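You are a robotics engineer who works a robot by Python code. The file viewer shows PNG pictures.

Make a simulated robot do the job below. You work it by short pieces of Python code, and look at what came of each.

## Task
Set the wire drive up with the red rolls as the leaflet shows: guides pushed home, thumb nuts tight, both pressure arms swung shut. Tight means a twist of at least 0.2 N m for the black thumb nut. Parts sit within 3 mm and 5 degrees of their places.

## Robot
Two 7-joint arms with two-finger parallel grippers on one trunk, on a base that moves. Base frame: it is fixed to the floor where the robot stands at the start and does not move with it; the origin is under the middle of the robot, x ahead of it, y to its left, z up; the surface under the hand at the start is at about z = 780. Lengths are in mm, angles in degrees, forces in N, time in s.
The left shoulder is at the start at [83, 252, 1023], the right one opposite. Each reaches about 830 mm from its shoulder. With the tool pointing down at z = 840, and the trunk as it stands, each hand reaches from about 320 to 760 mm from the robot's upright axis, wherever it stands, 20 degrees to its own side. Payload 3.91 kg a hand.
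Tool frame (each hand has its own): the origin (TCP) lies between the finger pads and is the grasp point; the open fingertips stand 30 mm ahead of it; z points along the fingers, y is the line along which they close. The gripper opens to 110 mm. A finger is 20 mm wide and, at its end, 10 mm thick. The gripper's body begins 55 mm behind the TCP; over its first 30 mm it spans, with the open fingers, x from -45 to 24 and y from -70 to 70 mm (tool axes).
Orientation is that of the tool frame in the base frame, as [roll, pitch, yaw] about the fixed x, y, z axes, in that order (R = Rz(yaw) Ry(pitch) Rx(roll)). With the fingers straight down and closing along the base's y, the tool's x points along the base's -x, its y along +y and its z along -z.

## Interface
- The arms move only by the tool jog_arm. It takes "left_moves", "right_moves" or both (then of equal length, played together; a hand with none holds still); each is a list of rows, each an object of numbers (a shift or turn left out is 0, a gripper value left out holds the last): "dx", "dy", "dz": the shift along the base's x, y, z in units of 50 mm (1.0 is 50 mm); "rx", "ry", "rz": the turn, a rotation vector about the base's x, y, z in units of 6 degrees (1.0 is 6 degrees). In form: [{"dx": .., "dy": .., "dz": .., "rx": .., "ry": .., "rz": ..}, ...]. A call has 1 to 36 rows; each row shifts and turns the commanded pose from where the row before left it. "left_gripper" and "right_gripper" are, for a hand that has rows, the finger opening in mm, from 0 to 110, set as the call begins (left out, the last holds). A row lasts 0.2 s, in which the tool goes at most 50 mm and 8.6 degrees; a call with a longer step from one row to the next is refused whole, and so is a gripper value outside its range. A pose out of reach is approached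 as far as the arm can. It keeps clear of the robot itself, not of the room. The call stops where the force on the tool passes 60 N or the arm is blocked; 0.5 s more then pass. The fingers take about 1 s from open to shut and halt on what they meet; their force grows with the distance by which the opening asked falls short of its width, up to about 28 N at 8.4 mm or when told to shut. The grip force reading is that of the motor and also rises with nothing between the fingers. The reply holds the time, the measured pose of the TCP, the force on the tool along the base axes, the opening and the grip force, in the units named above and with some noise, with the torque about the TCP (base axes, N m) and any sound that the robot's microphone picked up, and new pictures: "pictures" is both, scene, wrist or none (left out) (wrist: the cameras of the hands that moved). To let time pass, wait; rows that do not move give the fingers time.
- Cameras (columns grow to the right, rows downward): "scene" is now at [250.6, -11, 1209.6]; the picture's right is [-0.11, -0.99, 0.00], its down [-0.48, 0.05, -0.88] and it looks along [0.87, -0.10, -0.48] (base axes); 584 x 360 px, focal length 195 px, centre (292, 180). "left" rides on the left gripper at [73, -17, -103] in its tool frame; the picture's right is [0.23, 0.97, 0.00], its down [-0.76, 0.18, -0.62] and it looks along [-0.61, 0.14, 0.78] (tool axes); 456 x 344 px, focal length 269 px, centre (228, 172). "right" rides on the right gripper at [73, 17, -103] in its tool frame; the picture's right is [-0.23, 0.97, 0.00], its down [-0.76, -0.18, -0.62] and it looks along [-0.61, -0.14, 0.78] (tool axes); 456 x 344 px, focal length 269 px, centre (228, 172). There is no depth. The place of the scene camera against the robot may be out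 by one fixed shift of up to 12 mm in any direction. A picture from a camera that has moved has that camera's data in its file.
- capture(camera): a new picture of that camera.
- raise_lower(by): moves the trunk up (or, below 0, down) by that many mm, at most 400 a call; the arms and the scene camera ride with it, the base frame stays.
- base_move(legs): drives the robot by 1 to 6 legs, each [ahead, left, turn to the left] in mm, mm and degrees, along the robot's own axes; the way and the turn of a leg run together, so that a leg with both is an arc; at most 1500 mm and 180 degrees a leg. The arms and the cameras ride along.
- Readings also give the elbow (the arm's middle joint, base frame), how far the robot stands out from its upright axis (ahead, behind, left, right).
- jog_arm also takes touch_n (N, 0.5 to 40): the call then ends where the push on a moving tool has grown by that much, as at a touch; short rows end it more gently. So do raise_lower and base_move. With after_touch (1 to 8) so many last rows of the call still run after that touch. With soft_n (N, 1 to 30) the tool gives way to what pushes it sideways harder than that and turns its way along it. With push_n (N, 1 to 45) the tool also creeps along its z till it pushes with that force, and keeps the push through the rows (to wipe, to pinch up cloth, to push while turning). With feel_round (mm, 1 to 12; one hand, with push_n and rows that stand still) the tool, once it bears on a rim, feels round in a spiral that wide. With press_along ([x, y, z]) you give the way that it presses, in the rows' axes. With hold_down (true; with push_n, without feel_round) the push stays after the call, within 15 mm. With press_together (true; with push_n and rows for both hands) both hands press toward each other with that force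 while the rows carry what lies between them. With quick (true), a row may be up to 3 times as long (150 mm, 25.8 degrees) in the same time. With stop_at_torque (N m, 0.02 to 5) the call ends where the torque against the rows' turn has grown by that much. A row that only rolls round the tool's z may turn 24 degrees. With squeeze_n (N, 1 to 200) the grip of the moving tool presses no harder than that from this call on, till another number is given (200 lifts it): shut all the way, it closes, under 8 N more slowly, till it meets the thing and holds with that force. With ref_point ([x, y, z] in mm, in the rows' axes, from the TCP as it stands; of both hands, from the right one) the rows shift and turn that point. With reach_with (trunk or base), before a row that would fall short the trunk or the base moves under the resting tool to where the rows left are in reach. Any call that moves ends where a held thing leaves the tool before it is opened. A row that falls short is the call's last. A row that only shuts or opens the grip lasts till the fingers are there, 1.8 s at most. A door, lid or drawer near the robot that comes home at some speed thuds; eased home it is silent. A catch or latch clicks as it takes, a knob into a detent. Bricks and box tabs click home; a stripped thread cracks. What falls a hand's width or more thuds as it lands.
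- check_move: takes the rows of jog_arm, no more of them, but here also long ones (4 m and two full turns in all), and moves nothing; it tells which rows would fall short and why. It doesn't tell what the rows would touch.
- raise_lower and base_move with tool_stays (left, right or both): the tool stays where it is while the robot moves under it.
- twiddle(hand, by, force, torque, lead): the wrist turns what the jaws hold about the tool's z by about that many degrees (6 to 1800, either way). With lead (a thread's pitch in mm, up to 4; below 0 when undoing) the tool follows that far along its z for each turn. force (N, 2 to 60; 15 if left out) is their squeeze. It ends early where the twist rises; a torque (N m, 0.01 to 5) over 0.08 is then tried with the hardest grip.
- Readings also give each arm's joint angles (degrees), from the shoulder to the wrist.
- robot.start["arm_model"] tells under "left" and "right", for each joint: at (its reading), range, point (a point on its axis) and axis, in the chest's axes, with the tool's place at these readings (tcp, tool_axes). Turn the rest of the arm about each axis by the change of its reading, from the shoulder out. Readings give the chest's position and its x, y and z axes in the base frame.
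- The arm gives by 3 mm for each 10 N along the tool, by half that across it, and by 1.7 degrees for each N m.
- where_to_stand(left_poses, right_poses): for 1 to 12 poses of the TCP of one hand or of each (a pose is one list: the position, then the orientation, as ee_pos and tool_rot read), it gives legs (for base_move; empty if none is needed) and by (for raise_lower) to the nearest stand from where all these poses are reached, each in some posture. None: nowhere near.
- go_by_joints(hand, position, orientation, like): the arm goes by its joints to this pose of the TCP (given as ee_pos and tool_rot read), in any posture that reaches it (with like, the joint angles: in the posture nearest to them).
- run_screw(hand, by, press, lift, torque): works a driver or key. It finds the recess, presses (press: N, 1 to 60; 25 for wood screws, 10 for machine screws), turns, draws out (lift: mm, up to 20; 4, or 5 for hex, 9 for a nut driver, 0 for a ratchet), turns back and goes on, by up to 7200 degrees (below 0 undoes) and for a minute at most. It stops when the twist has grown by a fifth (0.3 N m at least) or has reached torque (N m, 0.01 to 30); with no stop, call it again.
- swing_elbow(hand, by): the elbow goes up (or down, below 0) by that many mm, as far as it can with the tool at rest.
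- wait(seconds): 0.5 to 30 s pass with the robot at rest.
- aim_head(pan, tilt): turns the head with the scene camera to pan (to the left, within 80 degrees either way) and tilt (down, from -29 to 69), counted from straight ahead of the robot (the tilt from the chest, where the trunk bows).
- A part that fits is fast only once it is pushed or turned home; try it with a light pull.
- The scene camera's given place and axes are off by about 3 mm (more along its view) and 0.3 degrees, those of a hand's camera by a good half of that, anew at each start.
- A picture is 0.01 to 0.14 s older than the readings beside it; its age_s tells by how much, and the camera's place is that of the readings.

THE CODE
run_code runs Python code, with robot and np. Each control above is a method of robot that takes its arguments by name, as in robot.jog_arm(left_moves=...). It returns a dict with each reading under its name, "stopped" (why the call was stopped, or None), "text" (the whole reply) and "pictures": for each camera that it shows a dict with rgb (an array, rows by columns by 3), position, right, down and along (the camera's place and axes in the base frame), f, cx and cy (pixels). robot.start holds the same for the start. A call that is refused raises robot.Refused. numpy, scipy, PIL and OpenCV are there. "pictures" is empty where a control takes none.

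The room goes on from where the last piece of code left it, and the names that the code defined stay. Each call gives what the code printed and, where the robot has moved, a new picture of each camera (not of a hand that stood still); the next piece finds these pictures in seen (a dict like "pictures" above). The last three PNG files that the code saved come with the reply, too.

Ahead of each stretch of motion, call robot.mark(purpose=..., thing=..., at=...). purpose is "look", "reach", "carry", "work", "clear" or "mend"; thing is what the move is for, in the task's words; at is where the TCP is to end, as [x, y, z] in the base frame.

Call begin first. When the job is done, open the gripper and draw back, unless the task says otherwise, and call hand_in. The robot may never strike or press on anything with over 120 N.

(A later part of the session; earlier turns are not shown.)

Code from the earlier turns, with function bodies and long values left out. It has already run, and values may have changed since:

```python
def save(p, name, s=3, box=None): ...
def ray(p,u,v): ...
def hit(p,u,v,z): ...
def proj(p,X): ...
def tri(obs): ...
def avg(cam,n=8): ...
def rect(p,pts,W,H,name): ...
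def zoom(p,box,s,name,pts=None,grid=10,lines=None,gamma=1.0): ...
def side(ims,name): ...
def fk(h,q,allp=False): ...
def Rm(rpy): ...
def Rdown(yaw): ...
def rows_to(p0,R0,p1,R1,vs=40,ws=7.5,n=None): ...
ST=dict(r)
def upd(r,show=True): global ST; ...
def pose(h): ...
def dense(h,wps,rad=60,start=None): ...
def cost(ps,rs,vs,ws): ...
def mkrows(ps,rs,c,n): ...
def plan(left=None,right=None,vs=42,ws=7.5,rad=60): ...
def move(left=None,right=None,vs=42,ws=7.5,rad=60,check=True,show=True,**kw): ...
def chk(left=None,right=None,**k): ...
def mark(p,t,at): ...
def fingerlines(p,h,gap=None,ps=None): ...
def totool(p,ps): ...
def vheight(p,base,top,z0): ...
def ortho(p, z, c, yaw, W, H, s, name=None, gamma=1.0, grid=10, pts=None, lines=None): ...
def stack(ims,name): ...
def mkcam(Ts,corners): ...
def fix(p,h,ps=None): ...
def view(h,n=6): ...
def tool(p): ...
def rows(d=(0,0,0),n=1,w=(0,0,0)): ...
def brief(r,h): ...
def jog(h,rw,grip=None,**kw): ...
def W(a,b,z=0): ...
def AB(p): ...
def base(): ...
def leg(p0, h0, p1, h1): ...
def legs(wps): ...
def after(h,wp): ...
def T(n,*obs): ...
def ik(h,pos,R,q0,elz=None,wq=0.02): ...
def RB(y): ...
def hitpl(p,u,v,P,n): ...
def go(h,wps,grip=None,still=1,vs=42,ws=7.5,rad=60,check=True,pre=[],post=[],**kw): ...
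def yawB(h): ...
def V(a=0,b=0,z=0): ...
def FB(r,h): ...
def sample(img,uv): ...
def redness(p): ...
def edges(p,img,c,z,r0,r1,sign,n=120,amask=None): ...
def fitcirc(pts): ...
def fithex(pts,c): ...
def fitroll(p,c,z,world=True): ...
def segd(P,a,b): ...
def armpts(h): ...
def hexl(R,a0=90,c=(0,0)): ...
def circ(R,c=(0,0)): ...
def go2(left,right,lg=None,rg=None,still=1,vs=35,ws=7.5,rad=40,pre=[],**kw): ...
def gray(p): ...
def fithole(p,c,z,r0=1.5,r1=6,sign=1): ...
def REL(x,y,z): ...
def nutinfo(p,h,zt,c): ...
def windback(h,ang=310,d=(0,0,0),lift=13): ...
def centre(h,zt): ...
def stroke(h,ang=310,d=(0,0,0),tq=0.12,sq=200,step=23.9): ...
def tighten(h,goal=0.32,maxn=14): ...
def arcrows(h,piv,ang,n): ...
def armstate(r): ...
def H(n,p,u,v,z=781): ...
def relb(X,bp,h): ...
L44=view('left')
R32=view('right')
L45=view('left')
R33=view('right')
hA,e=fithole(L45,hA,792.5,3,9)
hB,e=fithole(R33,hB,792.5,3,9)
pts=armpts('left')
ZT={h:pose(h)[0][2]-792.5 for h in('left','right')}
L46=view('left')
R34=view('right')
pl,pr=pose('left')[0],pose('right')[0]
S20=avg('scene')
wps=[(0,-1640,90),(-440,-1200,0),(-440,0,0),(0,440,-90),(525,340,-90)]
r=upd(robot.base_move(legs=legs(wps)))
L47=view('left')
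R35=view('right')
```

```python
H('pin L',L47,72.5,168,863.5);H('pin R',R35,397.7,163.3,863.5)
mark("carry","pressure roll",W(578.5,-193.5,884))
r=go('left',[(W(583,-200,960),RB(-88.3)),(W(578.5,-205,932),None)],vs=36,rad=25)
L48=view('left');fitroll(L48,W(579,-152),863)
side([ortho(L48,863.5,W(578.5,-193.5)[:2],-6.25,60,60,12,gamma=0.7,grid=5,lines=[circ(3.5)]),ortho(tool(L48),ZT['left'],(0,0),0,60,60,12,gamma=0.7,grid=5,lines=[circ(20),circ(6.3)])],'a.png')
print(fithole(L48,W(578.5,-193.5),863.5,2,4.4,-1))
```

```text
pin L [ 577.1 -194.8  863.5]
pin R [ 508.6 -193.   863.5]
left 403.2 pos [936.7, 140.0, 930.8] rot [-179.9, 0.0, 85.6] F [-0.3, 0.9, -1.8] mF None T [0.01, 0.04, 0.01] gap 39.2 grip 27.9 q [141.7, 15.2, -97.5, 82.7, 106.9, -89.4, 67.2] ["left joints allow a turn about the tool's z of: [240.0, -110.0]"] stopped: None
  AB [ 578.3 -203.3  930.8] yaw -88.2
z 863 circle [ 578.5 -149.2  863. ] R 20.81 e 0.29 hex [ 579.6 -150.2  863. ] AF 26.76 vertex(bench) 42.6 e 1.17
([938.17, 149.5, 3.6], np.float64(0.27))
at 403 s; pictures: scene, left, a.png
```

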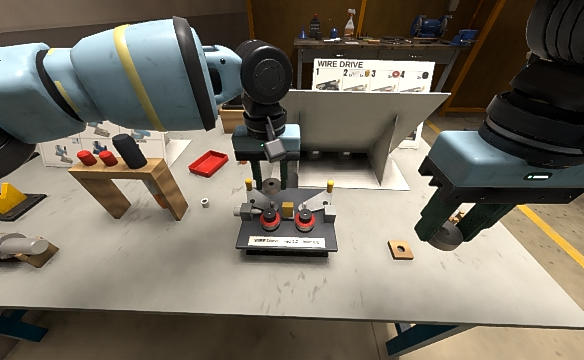

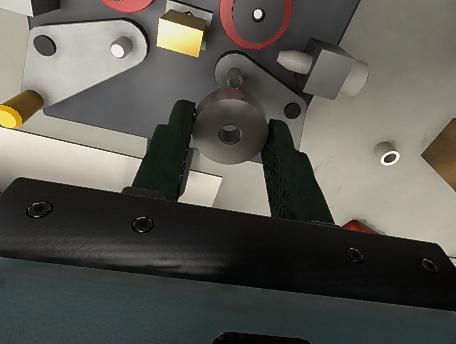

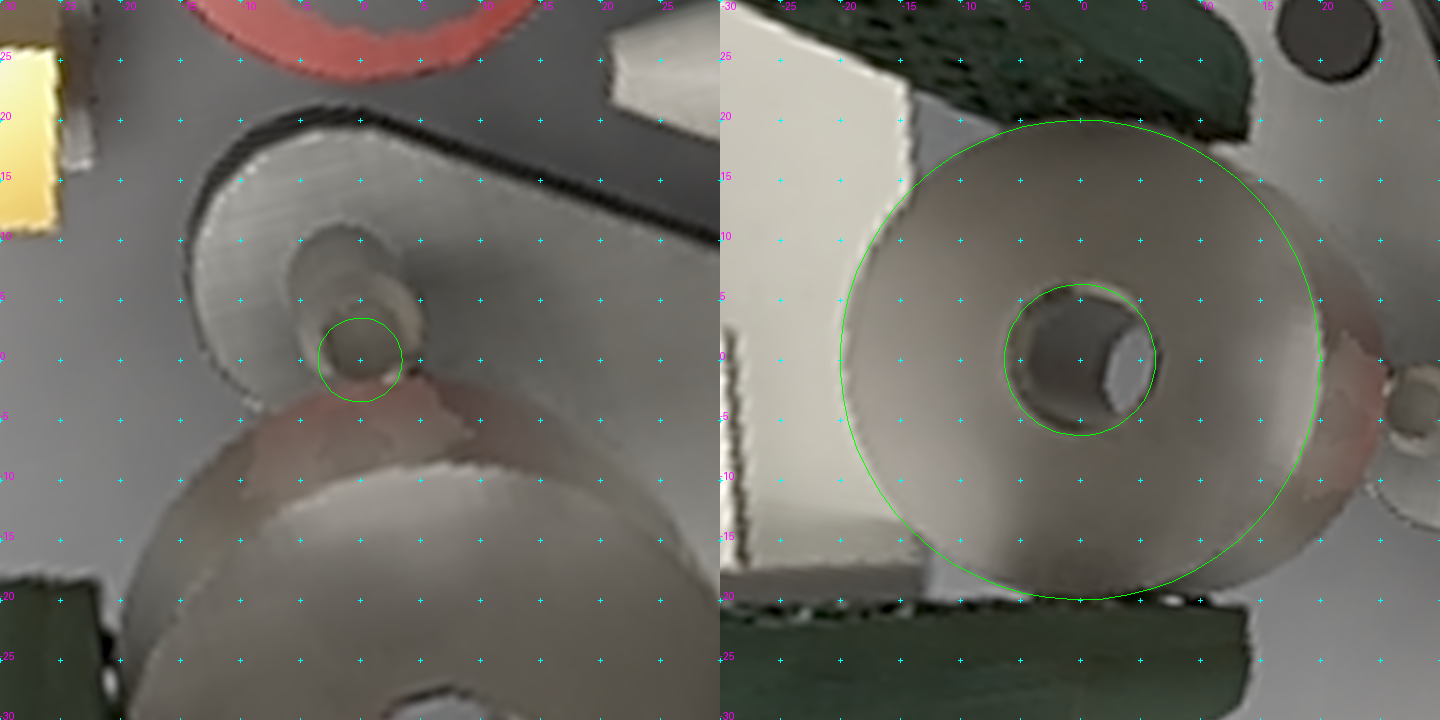

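```python
ref0=AB(hit(L48,117.5,50,863.5));print('pin R ref',ref0)
r=go('left',[(W(578.6,-192.1,918),RB(-88.3)),(W(578.6,-192.1,900),None)],vs=12,rad=6)
L49=view('left')
a,e=fithole(L48,hit(L48,117.5,50,863.5),863.5,2,4.4,-1);b,e2=fithole(L49,a,863.5,2,4.4,-1);print(AB([*a[:2],0]),AB([*b[:2],0]),e,e2)
side([ortho(p,863.5,W(560,-185)[:2],-6.25,140,100,6,gamma=0.7,grid=10,lines=[circ(20,(18.7,-6.8))]) for p in(L48,L49)],'a.png')
```

```text
pin R ref [ 505.5 -190.9  863.5]
left 404.4 pos [938.9, 149.9, 900.0] rot [-179.9, -0.1, 85.6] F [-0.2, -0.3, -1.4] mF None T [0.0, -0.02, -0.02] gap 39.2 grip 27.5 q [140.3, 16.4, -99.7, 87.2, 105.5, -85.8, 69.8] ["left joints allow a turn about the tool's z of: [240.0, -120.0]"] stopped: None
  AB [ 579.4 -193.2  900. ] yaw -88.2
[ 505.5 -191.4    0. ] [ 505.8 -192.6    0. ] 0.06 0.05
at 404 s; pictures: scene, left, a.png
```

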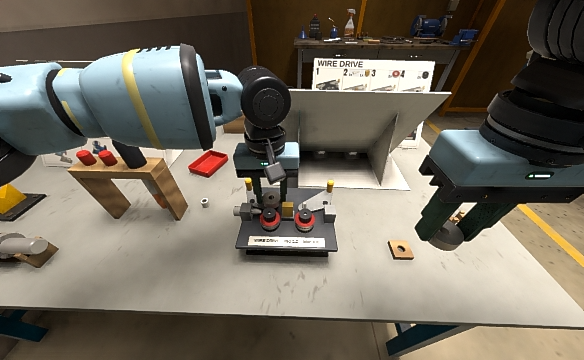

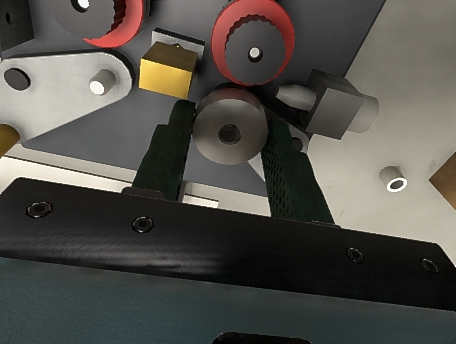

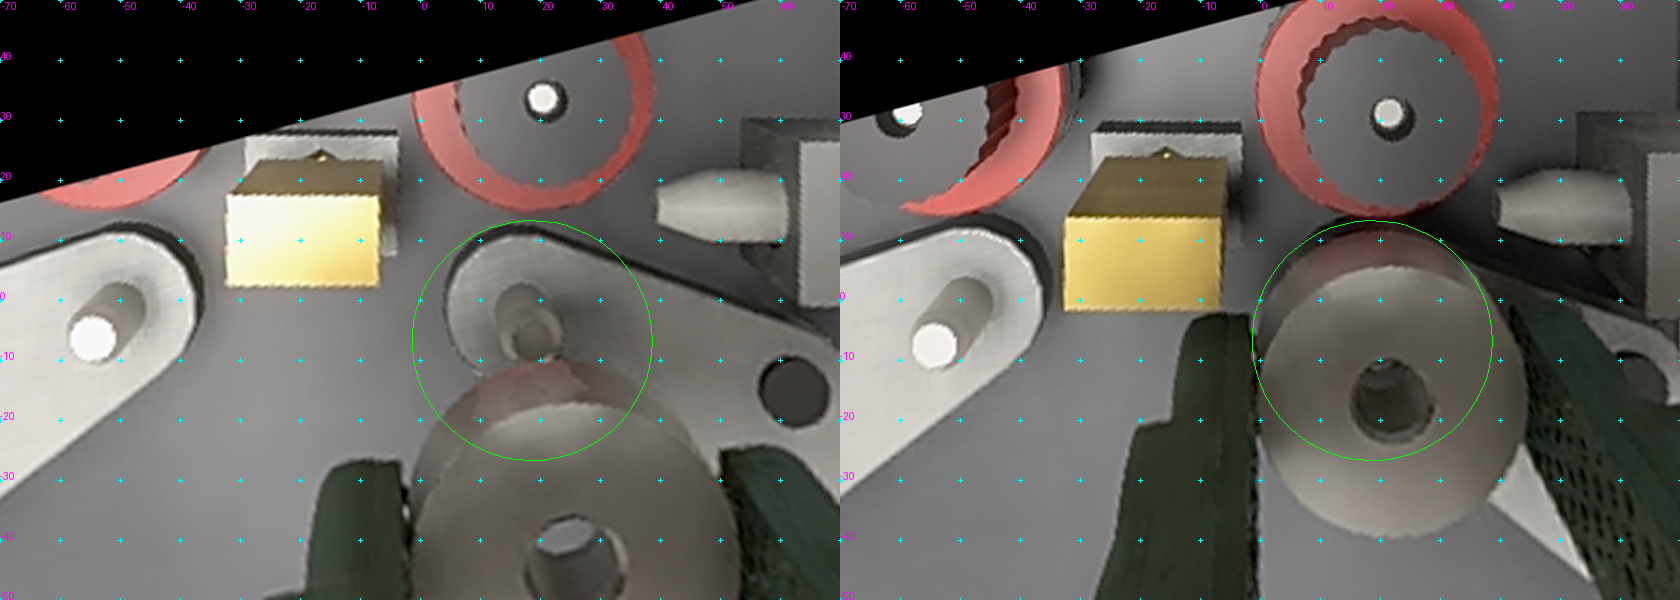

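```python
r=jog('left',rows(V(-0.5,-0.1,-2),1)+rows(V(0,0,-18),9)+rows(n=2),touch_n=10);print(AB(pose('left')[0]),FB(r,'left'))
L50=view('left');zoom(L50,(130,40,350,190),6,'a.png',gamma=0.6)
```

```text
left 407.0 pos [938.1, 148.6, 882.4] rot [179.8, -0.1, 85.6] F [0.0, -0.1, 6.3] mF [0.45, -0.09, 5.83] T [0.04, -0.16, -0.01] gap 39.2 grip 28.0 q [138.7, 16.3, -100.3, 87.6, 103.9, -84.7, 70.3] ["left joints allow a turn about the tool's z of: [240.0, -120.0]"] stopped: None
[ 578.7 -194.6  882.4] [ 0.5 -0.   5.8]
at 407 s; pictures: scene, left, a.png
```

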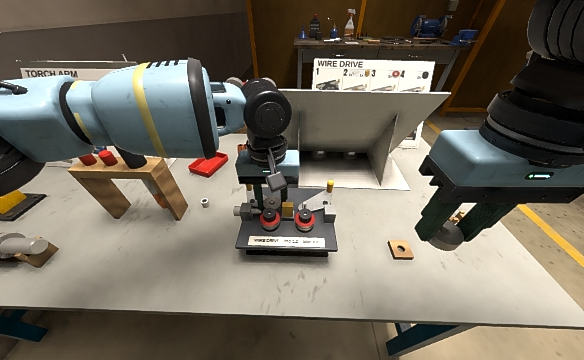

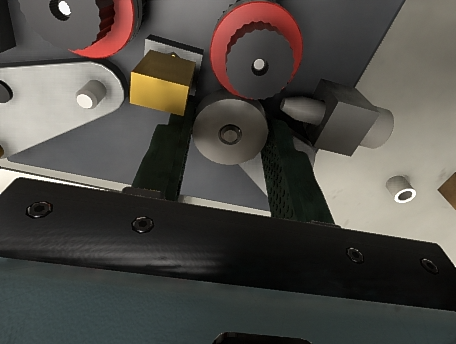

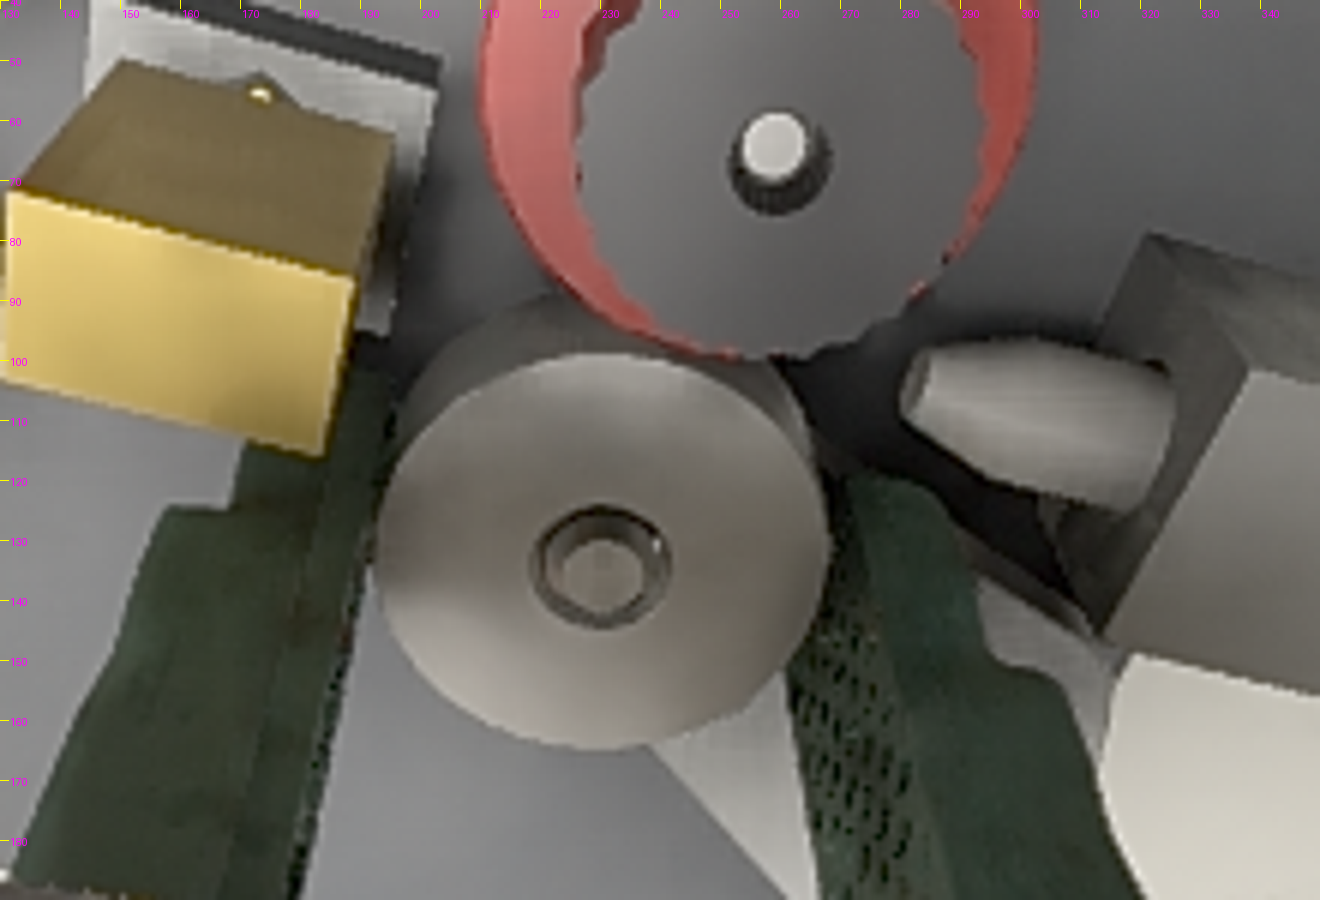

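```python
mark("work","pressure roll",W(578.7,-194,882))
r=jog('left',rows(V(0,0,-3),2)+rows(n=2));print(AB(pose('left')[0]),FB(r,'left'))
```

```text
left 407.9 pos [938.1, 148.6, 882.3] rot [179.9, 0.0, 85.7] F [1.3, -0.5, 11.8] mF [1.23, 0.09, 12.06] T [0.05, -0.15, 0.03] gap 39.2 grip 28.7 q [138.7, 16.3, -100.3, 87.6, 103.8, -84.6, 70.4] ["left joints allow a turn about the tool's z of: [240.0, -120.0]"] stopped: None
[ 578.7 -194.6  882.3] [ 1.2  0.2 12.1]
at 408 s; pictures: scene
```

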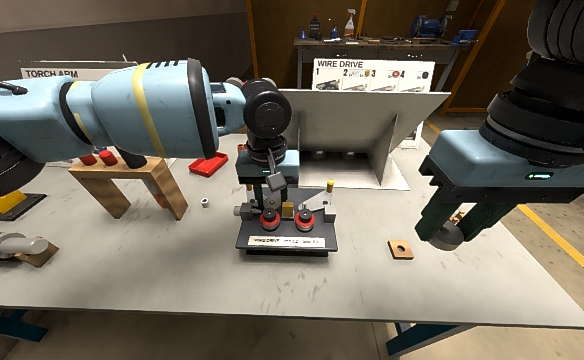

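```python
mark("clear","pressure roll",REL(385,200,1000))
r=jog('left',rows(V(0,0,5),1))
r=jog('left',rows(n=2),grip=47)
p=pose('left')[0]
r=go('left',[(p+[0,0,70],None),(REL(385,200,1000),RB(-89))],pre=rows((0,0,8),1),rad=25,still=0)
mark("carry","pressure roll",W(507,-193,885))
r=go('right',[(W(503,-200,962),RB(-92.3)),(W(507,-207,933),None)],vs=36,rad=25)
R36=view('right')
side([ortho(R36,863.5,W(507,-193)[:2],-6.25,60,60,12,gamma=0.7,grid=5,lines=[circ(3.5)]),ortho(tool(R36),ZT['right'],(0,0),0,60,60,12,gamma=0.7,grid=5,lines=[circ(20),circ(6.3)])],'a.png')
```

```text
left 408.4 pos [938.1, 148.6, 882.3] rot [179.9, 0.0, 85.7] F [0.1, -0.4, 1.7] mF None T [-0.05, -0.02, 0.01] gap 39.2 grip 28.2 q [138.7, 16.4, -100.2, 87.8, 103.8, -84.6, 70.4] ["left joints allow a turn about the tool's z of: [240.0, -120.0]"] stopped: None
left 409.2 pos [936.9, 149.2, 881.3] rot [179.9, -0.1, 85.0] F [-0.1, -0.6, -0.7] mF [0.17, -0.06, 0.44] T [0.01, 0.0, 0.01] gap 47.2 grip 0.0 q [138.5, 16.4, -100.2, 87.8, 103.7, -84.6, 70.0] ["left joints allow a turn about the tool's z of: [240.0, -120.0]"] stopped: None
left 411.4 pos [1112.4, 288.1, 1001.7] rot [-180.0, 0.2, 85.1] F [-0.5, -0.2, 0.9] mF None T [-0.01, -0.04, 0.01] gap 47.2 grip 0.1 q [155.4, 50.7, -91.5, 125.3, 118.8, -96.7, 76.5] ["left joints allow a turn about the tool's z of: [250.0, -100.0]"] stopped: None
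  AB [ 736.8  -36.9 1001.7] yaw -88.7
right 413.7 pos [867.5, 145.2, 933.4] rot [-179.7, -0.2, 81.2] F [0.0, 0.7, -1.4] mF None T [-0.02, 0.04, 0.0] gap 39.0 grip 27.9 q [136.0, 13.4, -89.0, 80.8, 100.5, -95.6, 71.4] ["right joints allow a turn about the tool's z of: [100.0, -240.0]"] stopped: None
  AB [ 508.9 -205.6  933.4] yaw -92.6
at 414 s; pictures: scene, right, left, a.png
```

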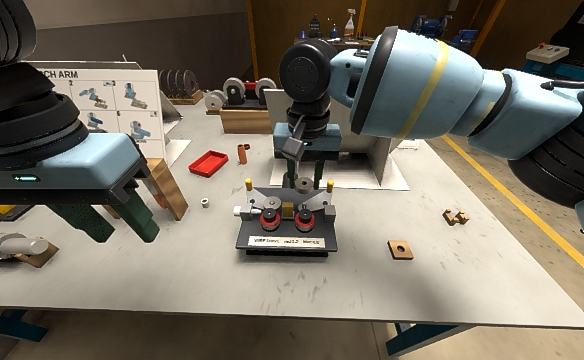

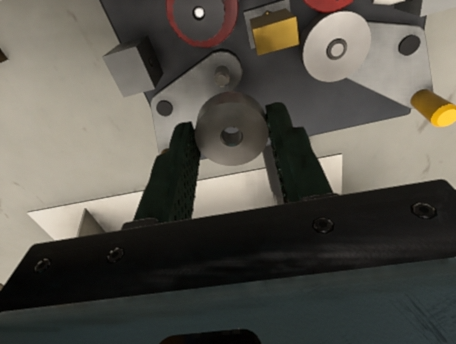

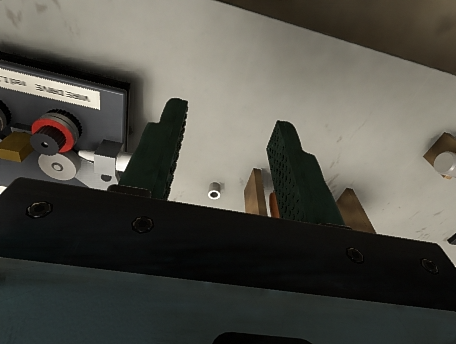

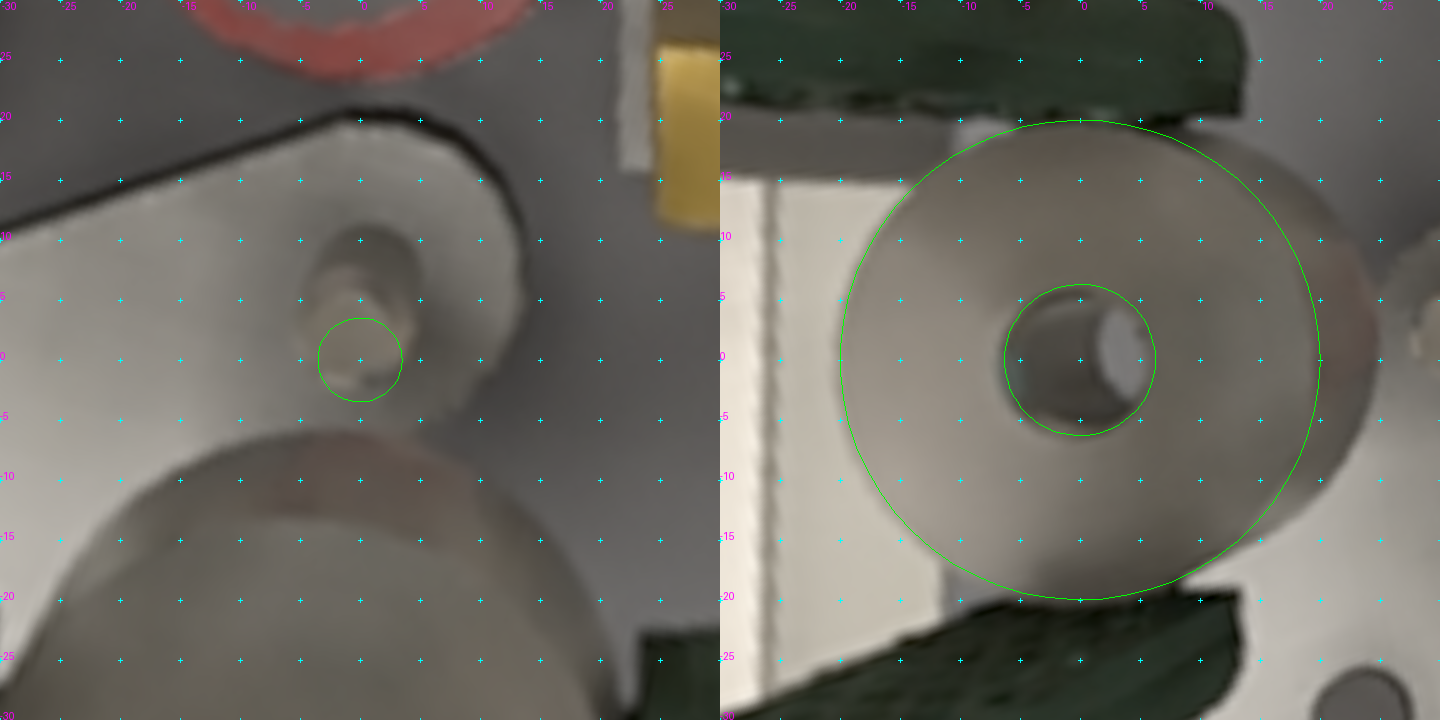

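```python
r=go('right',[(W(506.3,-191.2,920),RB(-92.3)),(W(506.3,-191.2,902),None)],vs=12,rad=6)
R37=view('right')
a,e=fithole(R36,hit(R36,336,48,863),863,16,24,-1);b,e2=fithole(R37,a,863,16,24,-1);print(AB([*a[:2],0]),a[2],AB([*b[:2],0]),b[2],e,e2)
side([ortho(p,863.5,W(530,-185)[:2],-6.25,150,100,5.5,gamma=0.7,grid=10,lines=[circ(20,(-23.8,-6.5))]) for p in(R36,R37)],'a.png')
```

```text
right 415.1 pos [865.5, 157.9, 900.9] rot [179.7, -0.2, 81.8] F [0.4, 0.3, -1.7] mF None T [0.01, -0.03, 0.0] gap 39.0 grip 27.9 q [134.3, 15.6, -91.2, 86.5, 99.4, -91.7, 74.0] ["right joints allow a turn about the tool's z of: [100.0, -240.0]"] stopped: None
  AB [ 505.5 -193.2  900.9] yaw -92.0
[ 578.6 -191.3    0. ] 20.21 [ 578.5 -192.1    0. ] 20.06 0.06 0.06
at 415 s; pictures: scene, right, a.png
```

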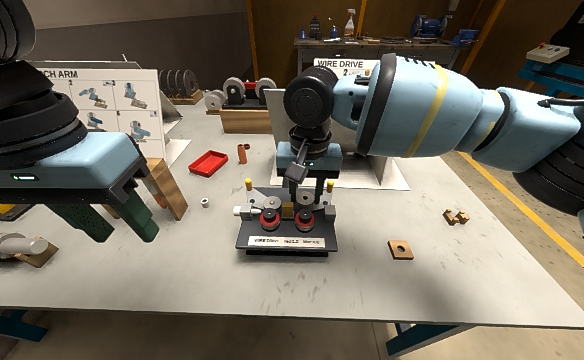

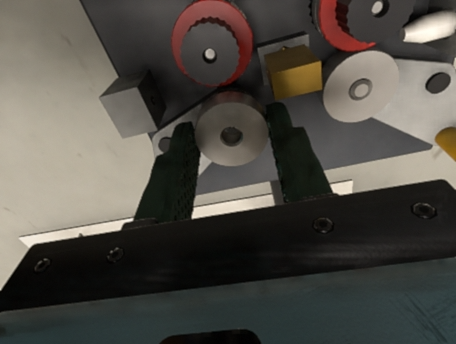

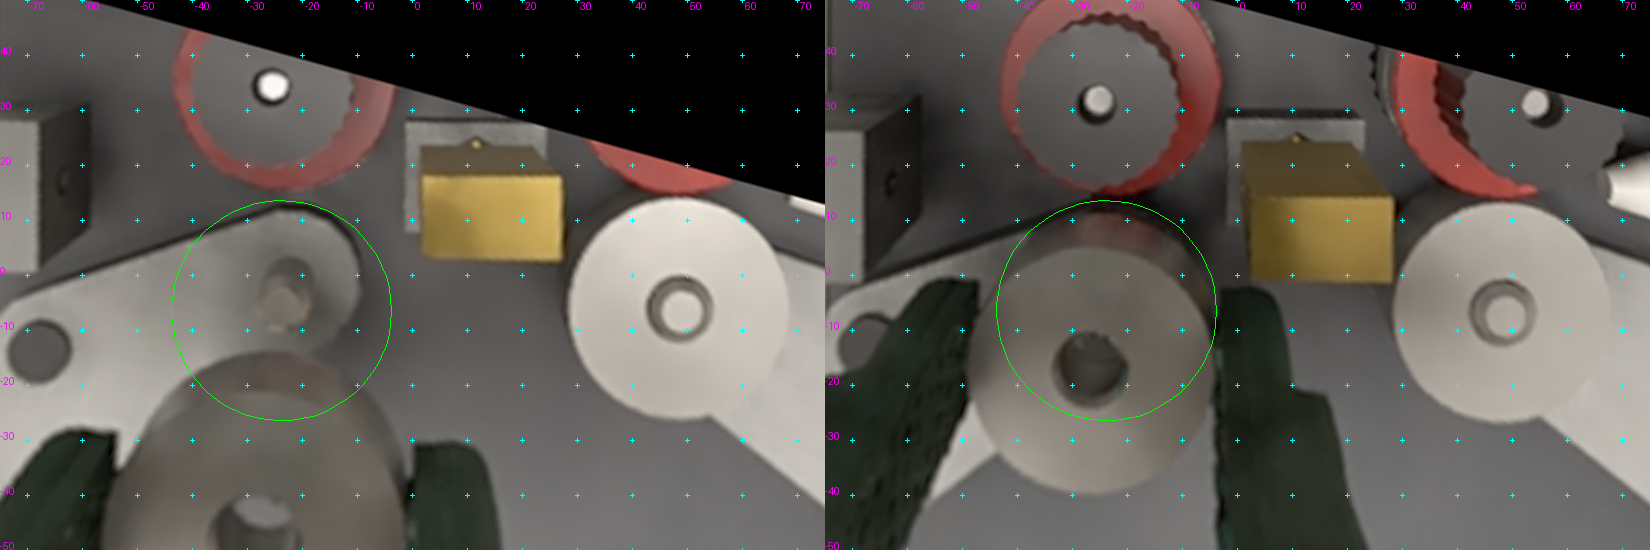

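```python
r=jog('right',rows(V(1.2,1.6,-1),1)+rows(V(0,0,-17),9)+rows(n=2),touch_n=10);print(AB(pose('right')[0]),FB(r,'right'))
if pose('right')[0][2]<887:
    mark("work","pressure roll",W(506.7,-192,884))
    r=jog('right',rows(V(0,0,-3),2)+rows(n=2));print(AB(pose('right')[0]),FB(r,'right'))
R38=view('right');zoom(R38,(130,40,430,190),5,'a.png',gamma=0.6)
```

```text
right 417.6 pos [867.8, 158.8, 884.7] rot [179.9, 0.0, 81.6] F [-3.5, -0.9, 2.6] mF [-2.7, -0.1, 2.76] T [0.0, 0.17, 0.01] gap 39.0 grip 28.1 q [132.7, 15.5, -91.9, 87.1, 97.9, -90.7, 74.5] ["right joints allow a turn about the tool's z of: [100.0, -240.0]"] stopped: None
[ 507.7 -192.1  884.7] [-2.7 -0.4  2.8]
right 418.5 pos [867.9, 158.9, 884.6] rot [179.9, 0.1, 81.8] F [-3.1, -1.8, 9.5] mF [-2.6, -2.26, 7.75] T [0.01, 0.2, 0.02] gap 39.0 grip 28.4 q [132.7, 15.6, -91.9, 87.3, 97.7, -90.6, 74.6] ["right joints allow a turn about the tool's z of: [100.0, -240.0]"] stopped: None
[ 507.8 -192.   884.6] [-2.3 -2.5  7.8]
at 419 s; pictures: scene, right, a.png
```

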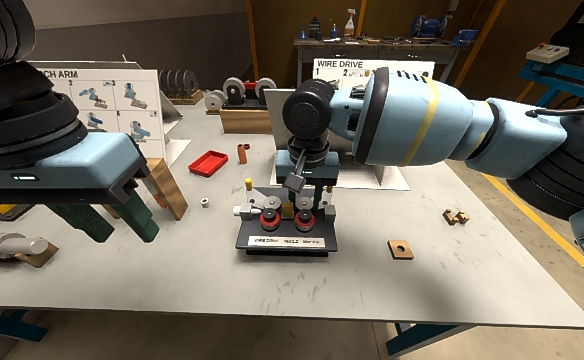

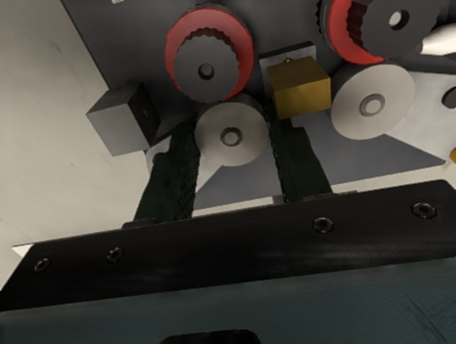

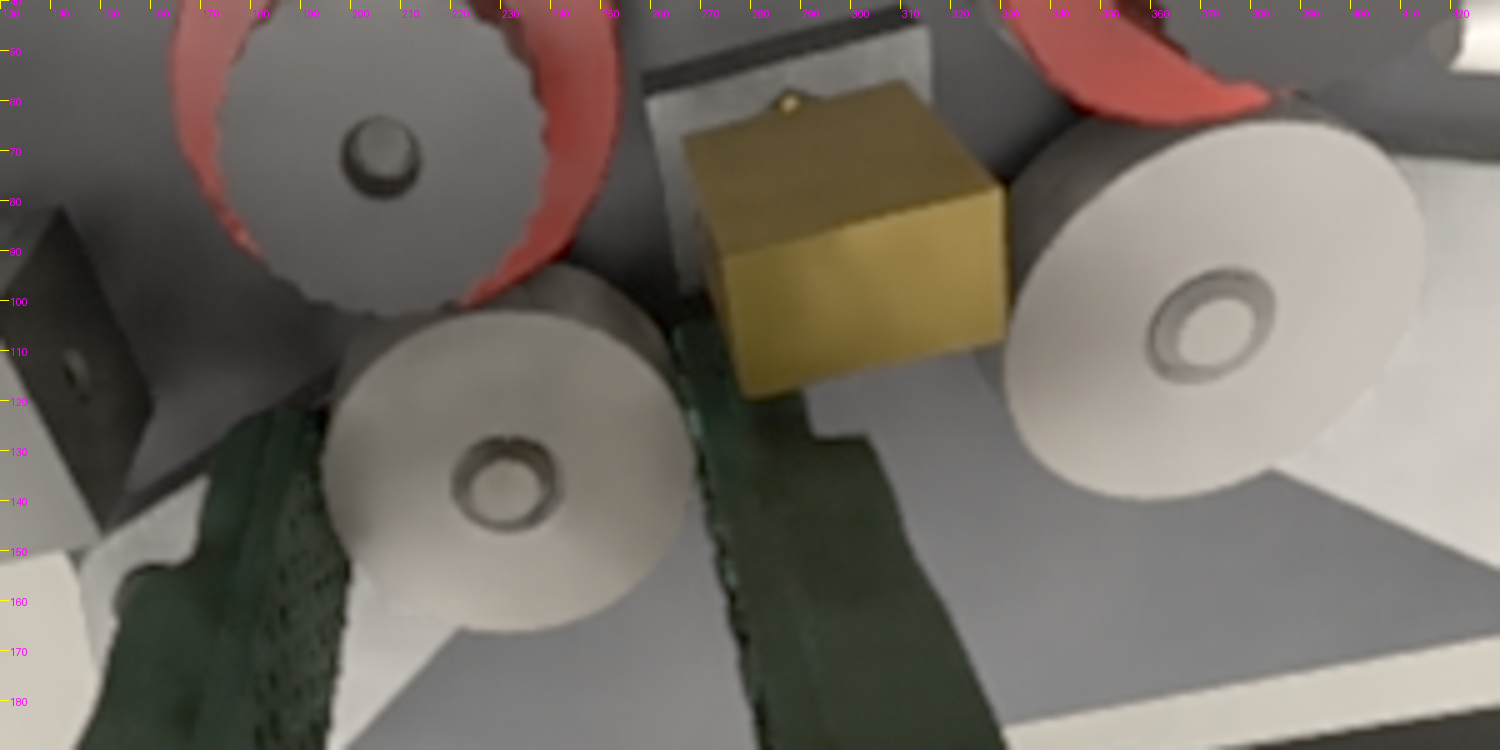

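```python
mark("clear","pressure roll",REL(385,-200,1000))
r=jog('right',rows(V(-0.9,-0.8,3.3),1))
r=jog('right',rows(n=2),grip=48)
p=pose('right')[0]
r=jog('right',rows((0,0,8),1)+rows((0,0,60),2)+rows(V(0,15,20),1)+rows(n=1))
R39=view('right')
r=go('right',[(REL(385,-200,1000),RB(-89))],grip=70,still=1)
R40=view('right');L51=view('left');S22=avg('scene')
ortho(R39,863,W(543,-175)[:2],-6.25+180,260,170,5.5,'a.png',grid=0)
zoom(S22,(222,170,352,262),10,'b.png',grid=0)
zoom(L51,(0,90,160,200),8,'c.png',grid=0)
for nm,c in(('L',(578.6,-192)),('R',(507,-192))):
    x,e=fithole(R39,W(*c),863,16,24,-1);print('pressure roll',nm,AB([*x[:2],863]),x[2],e)
for c in((579,-151),(507,-151)):fitroll(R39,W(*c),863)
```

```text
right 419.0 pos [867.6, 158.9, 884.7] rot [179.8, 0.0, 81.8] F [0.6, -1.1, 2.4] mF None T [-0.03, 0.05, 0.01] gap 39.0 grip 28.1 q [132.7, 15.8, -91.8, 87.4, 97.8, -90.5, 74.5] ["right joints allow a turn about the tool's z of: [100.0, -240.0]"] stopped: None
right 419.9 pos [867.5, 159.0, 884.7] rot [179.8, -0.1, 81.8] F [0.4, -0.1, -0.2] mF [-0.36, -0.31, 0.37] T [-0.03, 0.03, 0.01] gap 48.2 grip 0.1 q [132.6, 15.8, -91.8, 87.4, 97.9, -90.6, 74.5] ["right joints allow a turn about the tool's z of: [100.0, -240.0]"] stopped: None
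right 421.3 pos [868.2, 172.6, 971.6] rot [179.8, -0.1, 81.8] F [0.4, -0.5, 0.1] mF None T [0.01, 0.01, 0.01] gap 48.2 grip 0.0 q [140.0, 15.4, -86.9, 86.3, 104.7, -97.8, 75.3] ["right joints allow a turn about the tool's z of: [100.0, -250.0]"] stopped: None
right 423.3 pos [712.1, 322.4, 999.8] rot [179.9, 0.0, 84.6] F [0.6, -0.3, -0.3] mF None T [0.0, -0.03, 0.0] gap 70.1 grip 0.1 q [144.0, 49.7, -78.6, 125.2, 116.0, -103.1, 80.0] ["right joints allow a turn about the tool's z of: [100.0, -250.0]"] stopped: None
  AB [335.1 -46.4 999.8] yaw -89.2
pressure roll L [ 579.1 -193.3  863. ] 20.29 0.09
pressure roll R [ 506.8 -192.7  863. ] 20.32 0.13
z 863 circle [ 579.9 -151.7  863. ] R 20.76 e 0.20 hex [ 578.6 -152.5  863. ] AF 23.02 vertex(bench) 3.0 e 1.44
z 863 circle [ 507.5 -151.7  863. ] R 20.34 e 0.11 hex [ 506.5 -153.2  863. ] AF 26.85 vertex(bench) 49.0 e 0.47
at 423 s; pictures: scene, right, a.png, b.png, c.png
```

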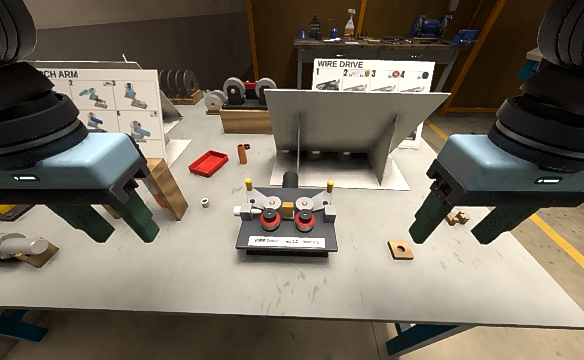

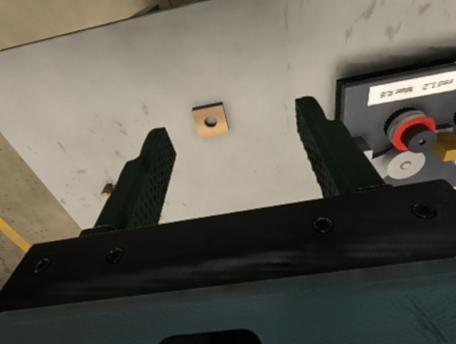

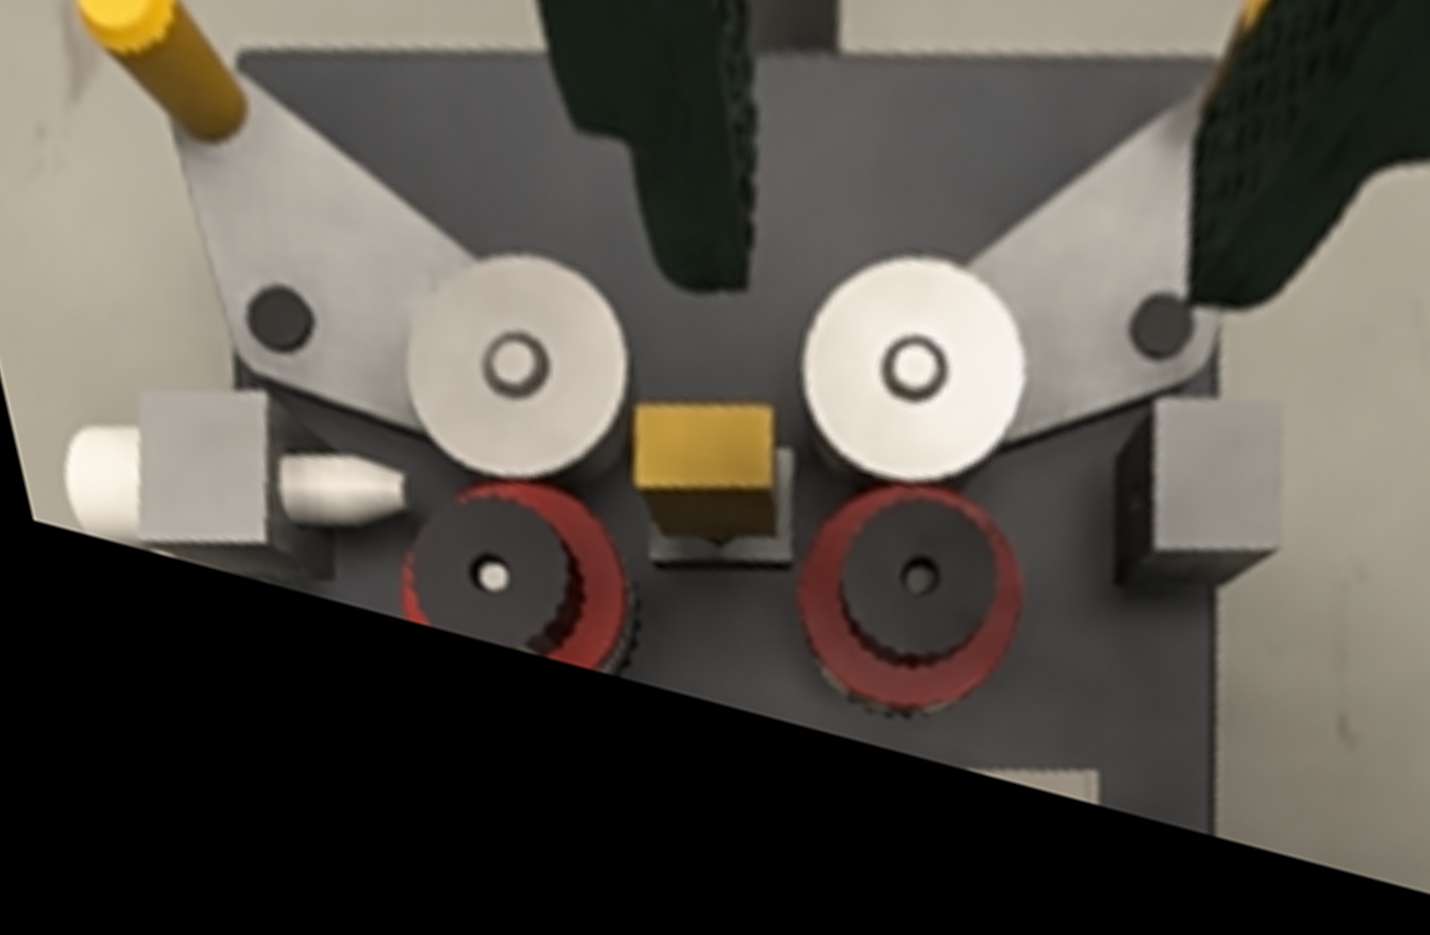

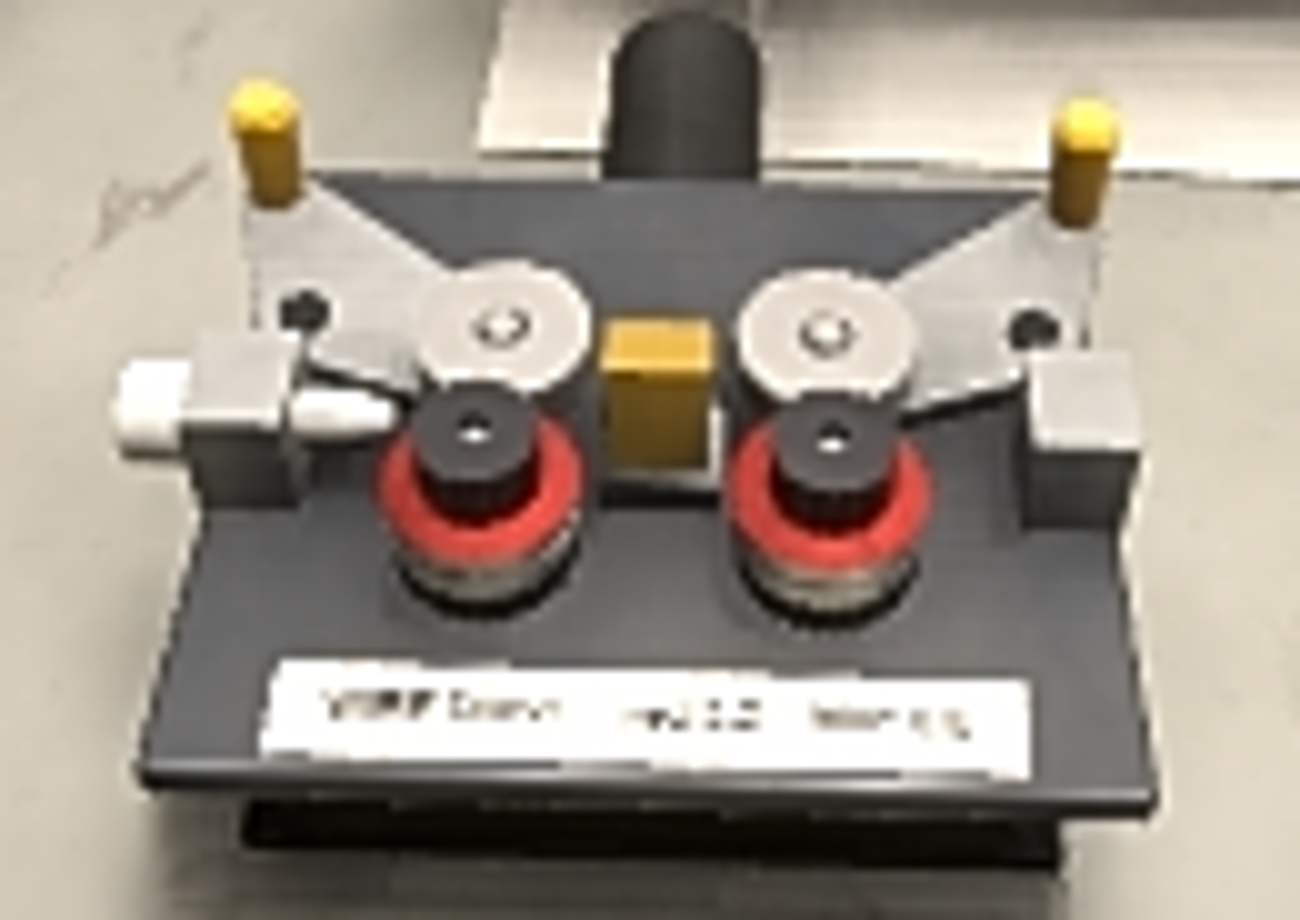

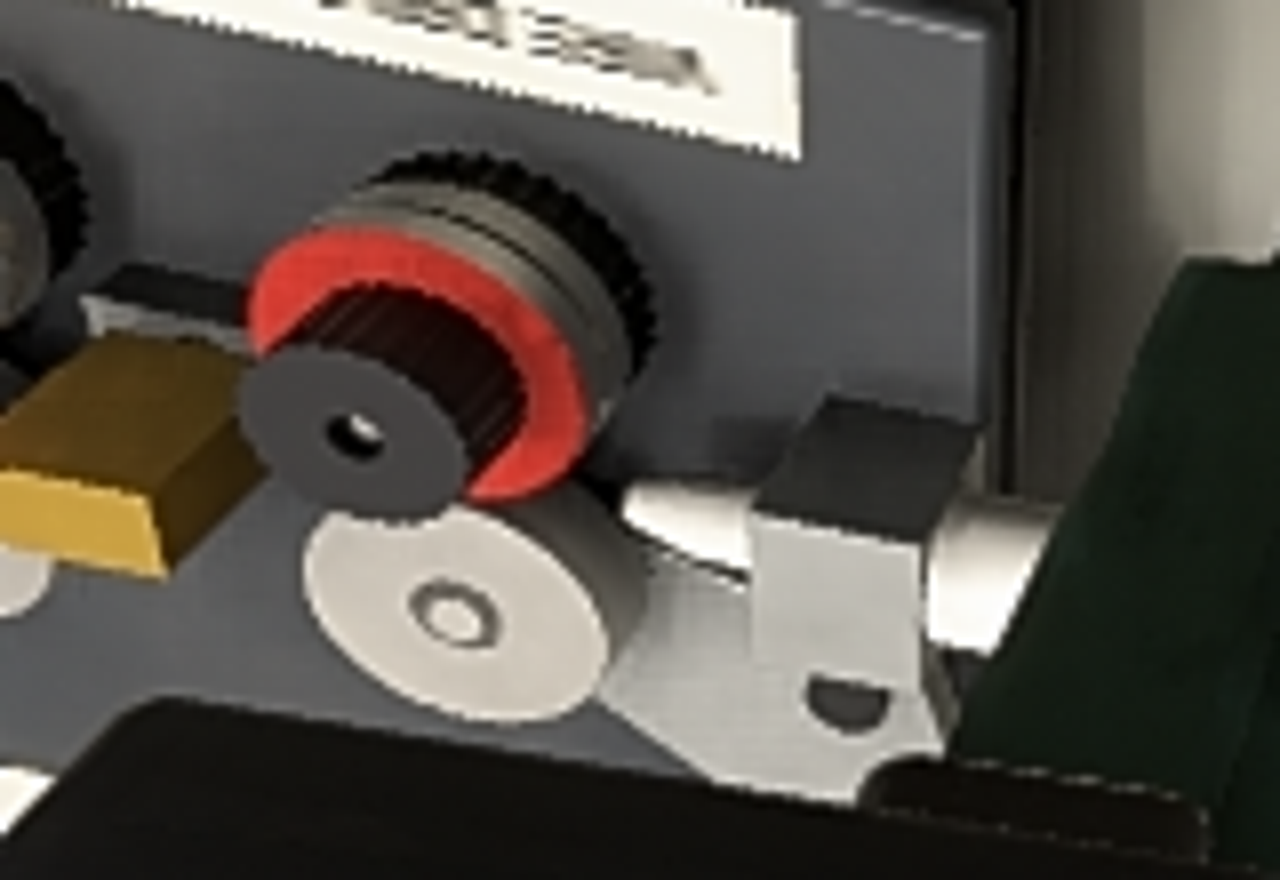

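```python
from PIL import Image
for cam in ["scene","left","right"]:
    r = robot.capture(camera=cam)
    p = r["pictures"][cam]
    im = Image.fromarray(np.asarray(p["rgb"]).astype(np.uint8))
    im = im.resize((im.width*2, im.height*2), Image.LANCZOS)
    im.save(f"final_{cam}.png")
print(r["text"])
```

```text
taken
at 423 s; pictures: final_scene.png, final_left.png, final_right.png
```

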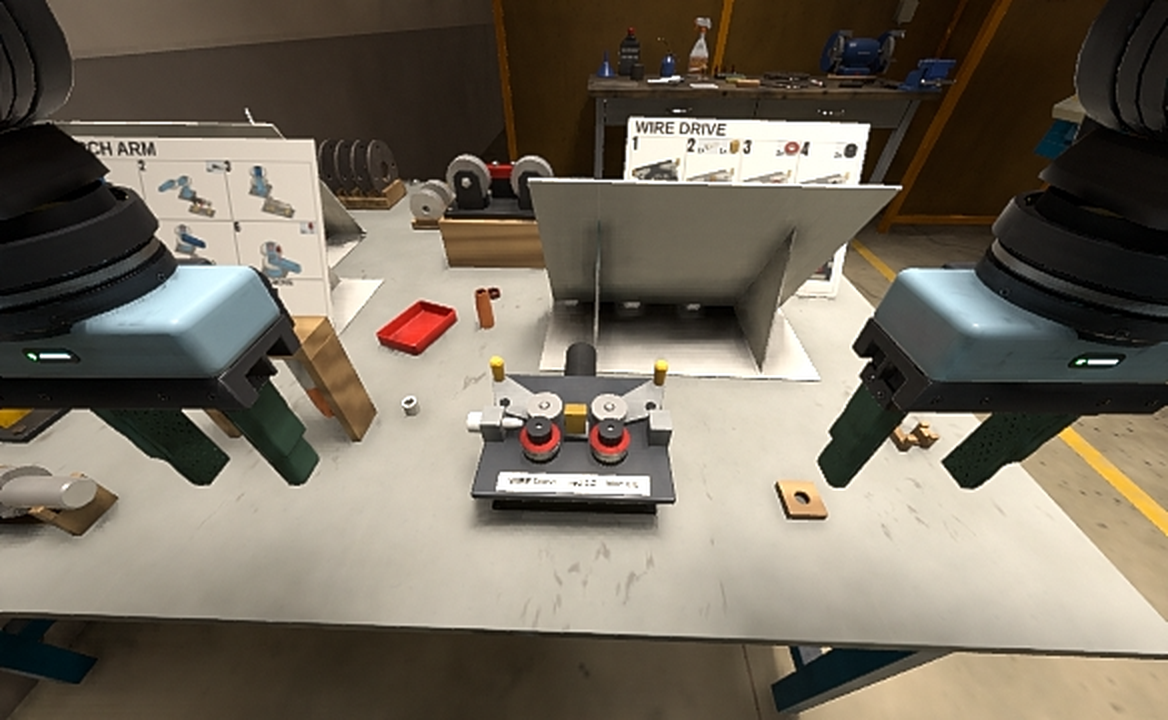

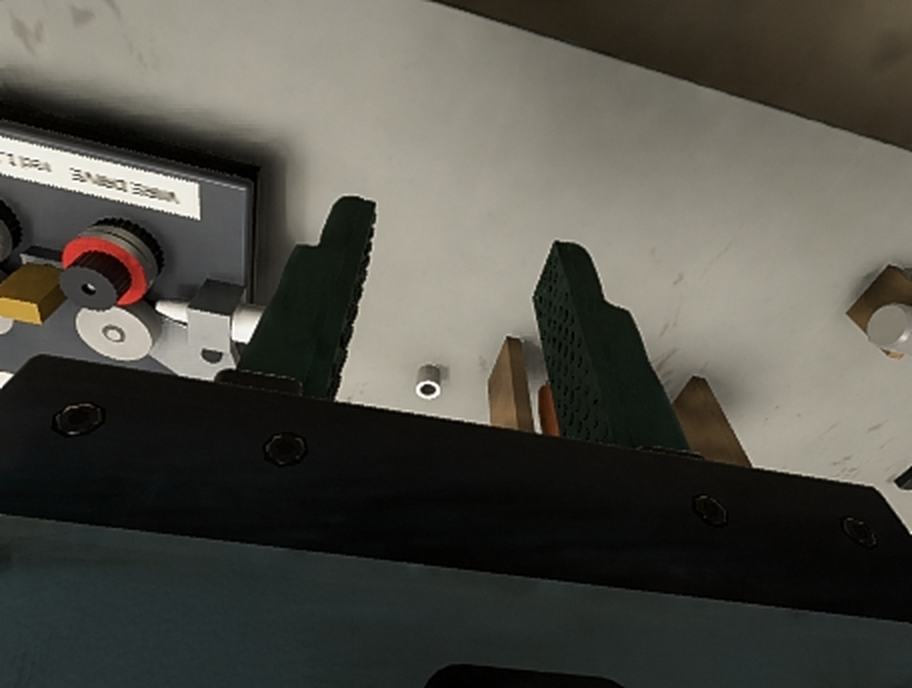

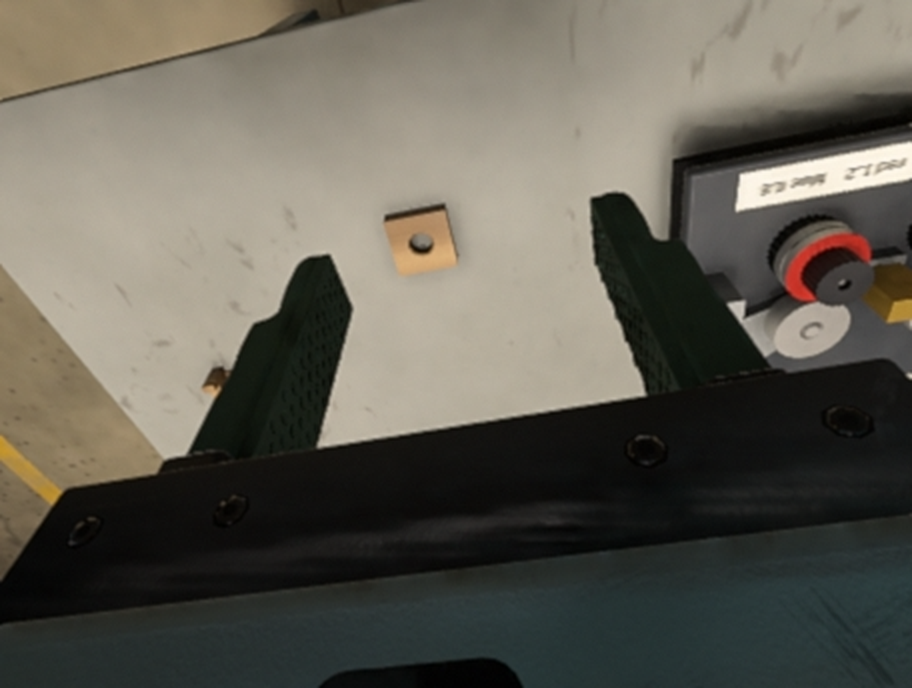

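Request:
hand_in()

```text
Handed in.
```

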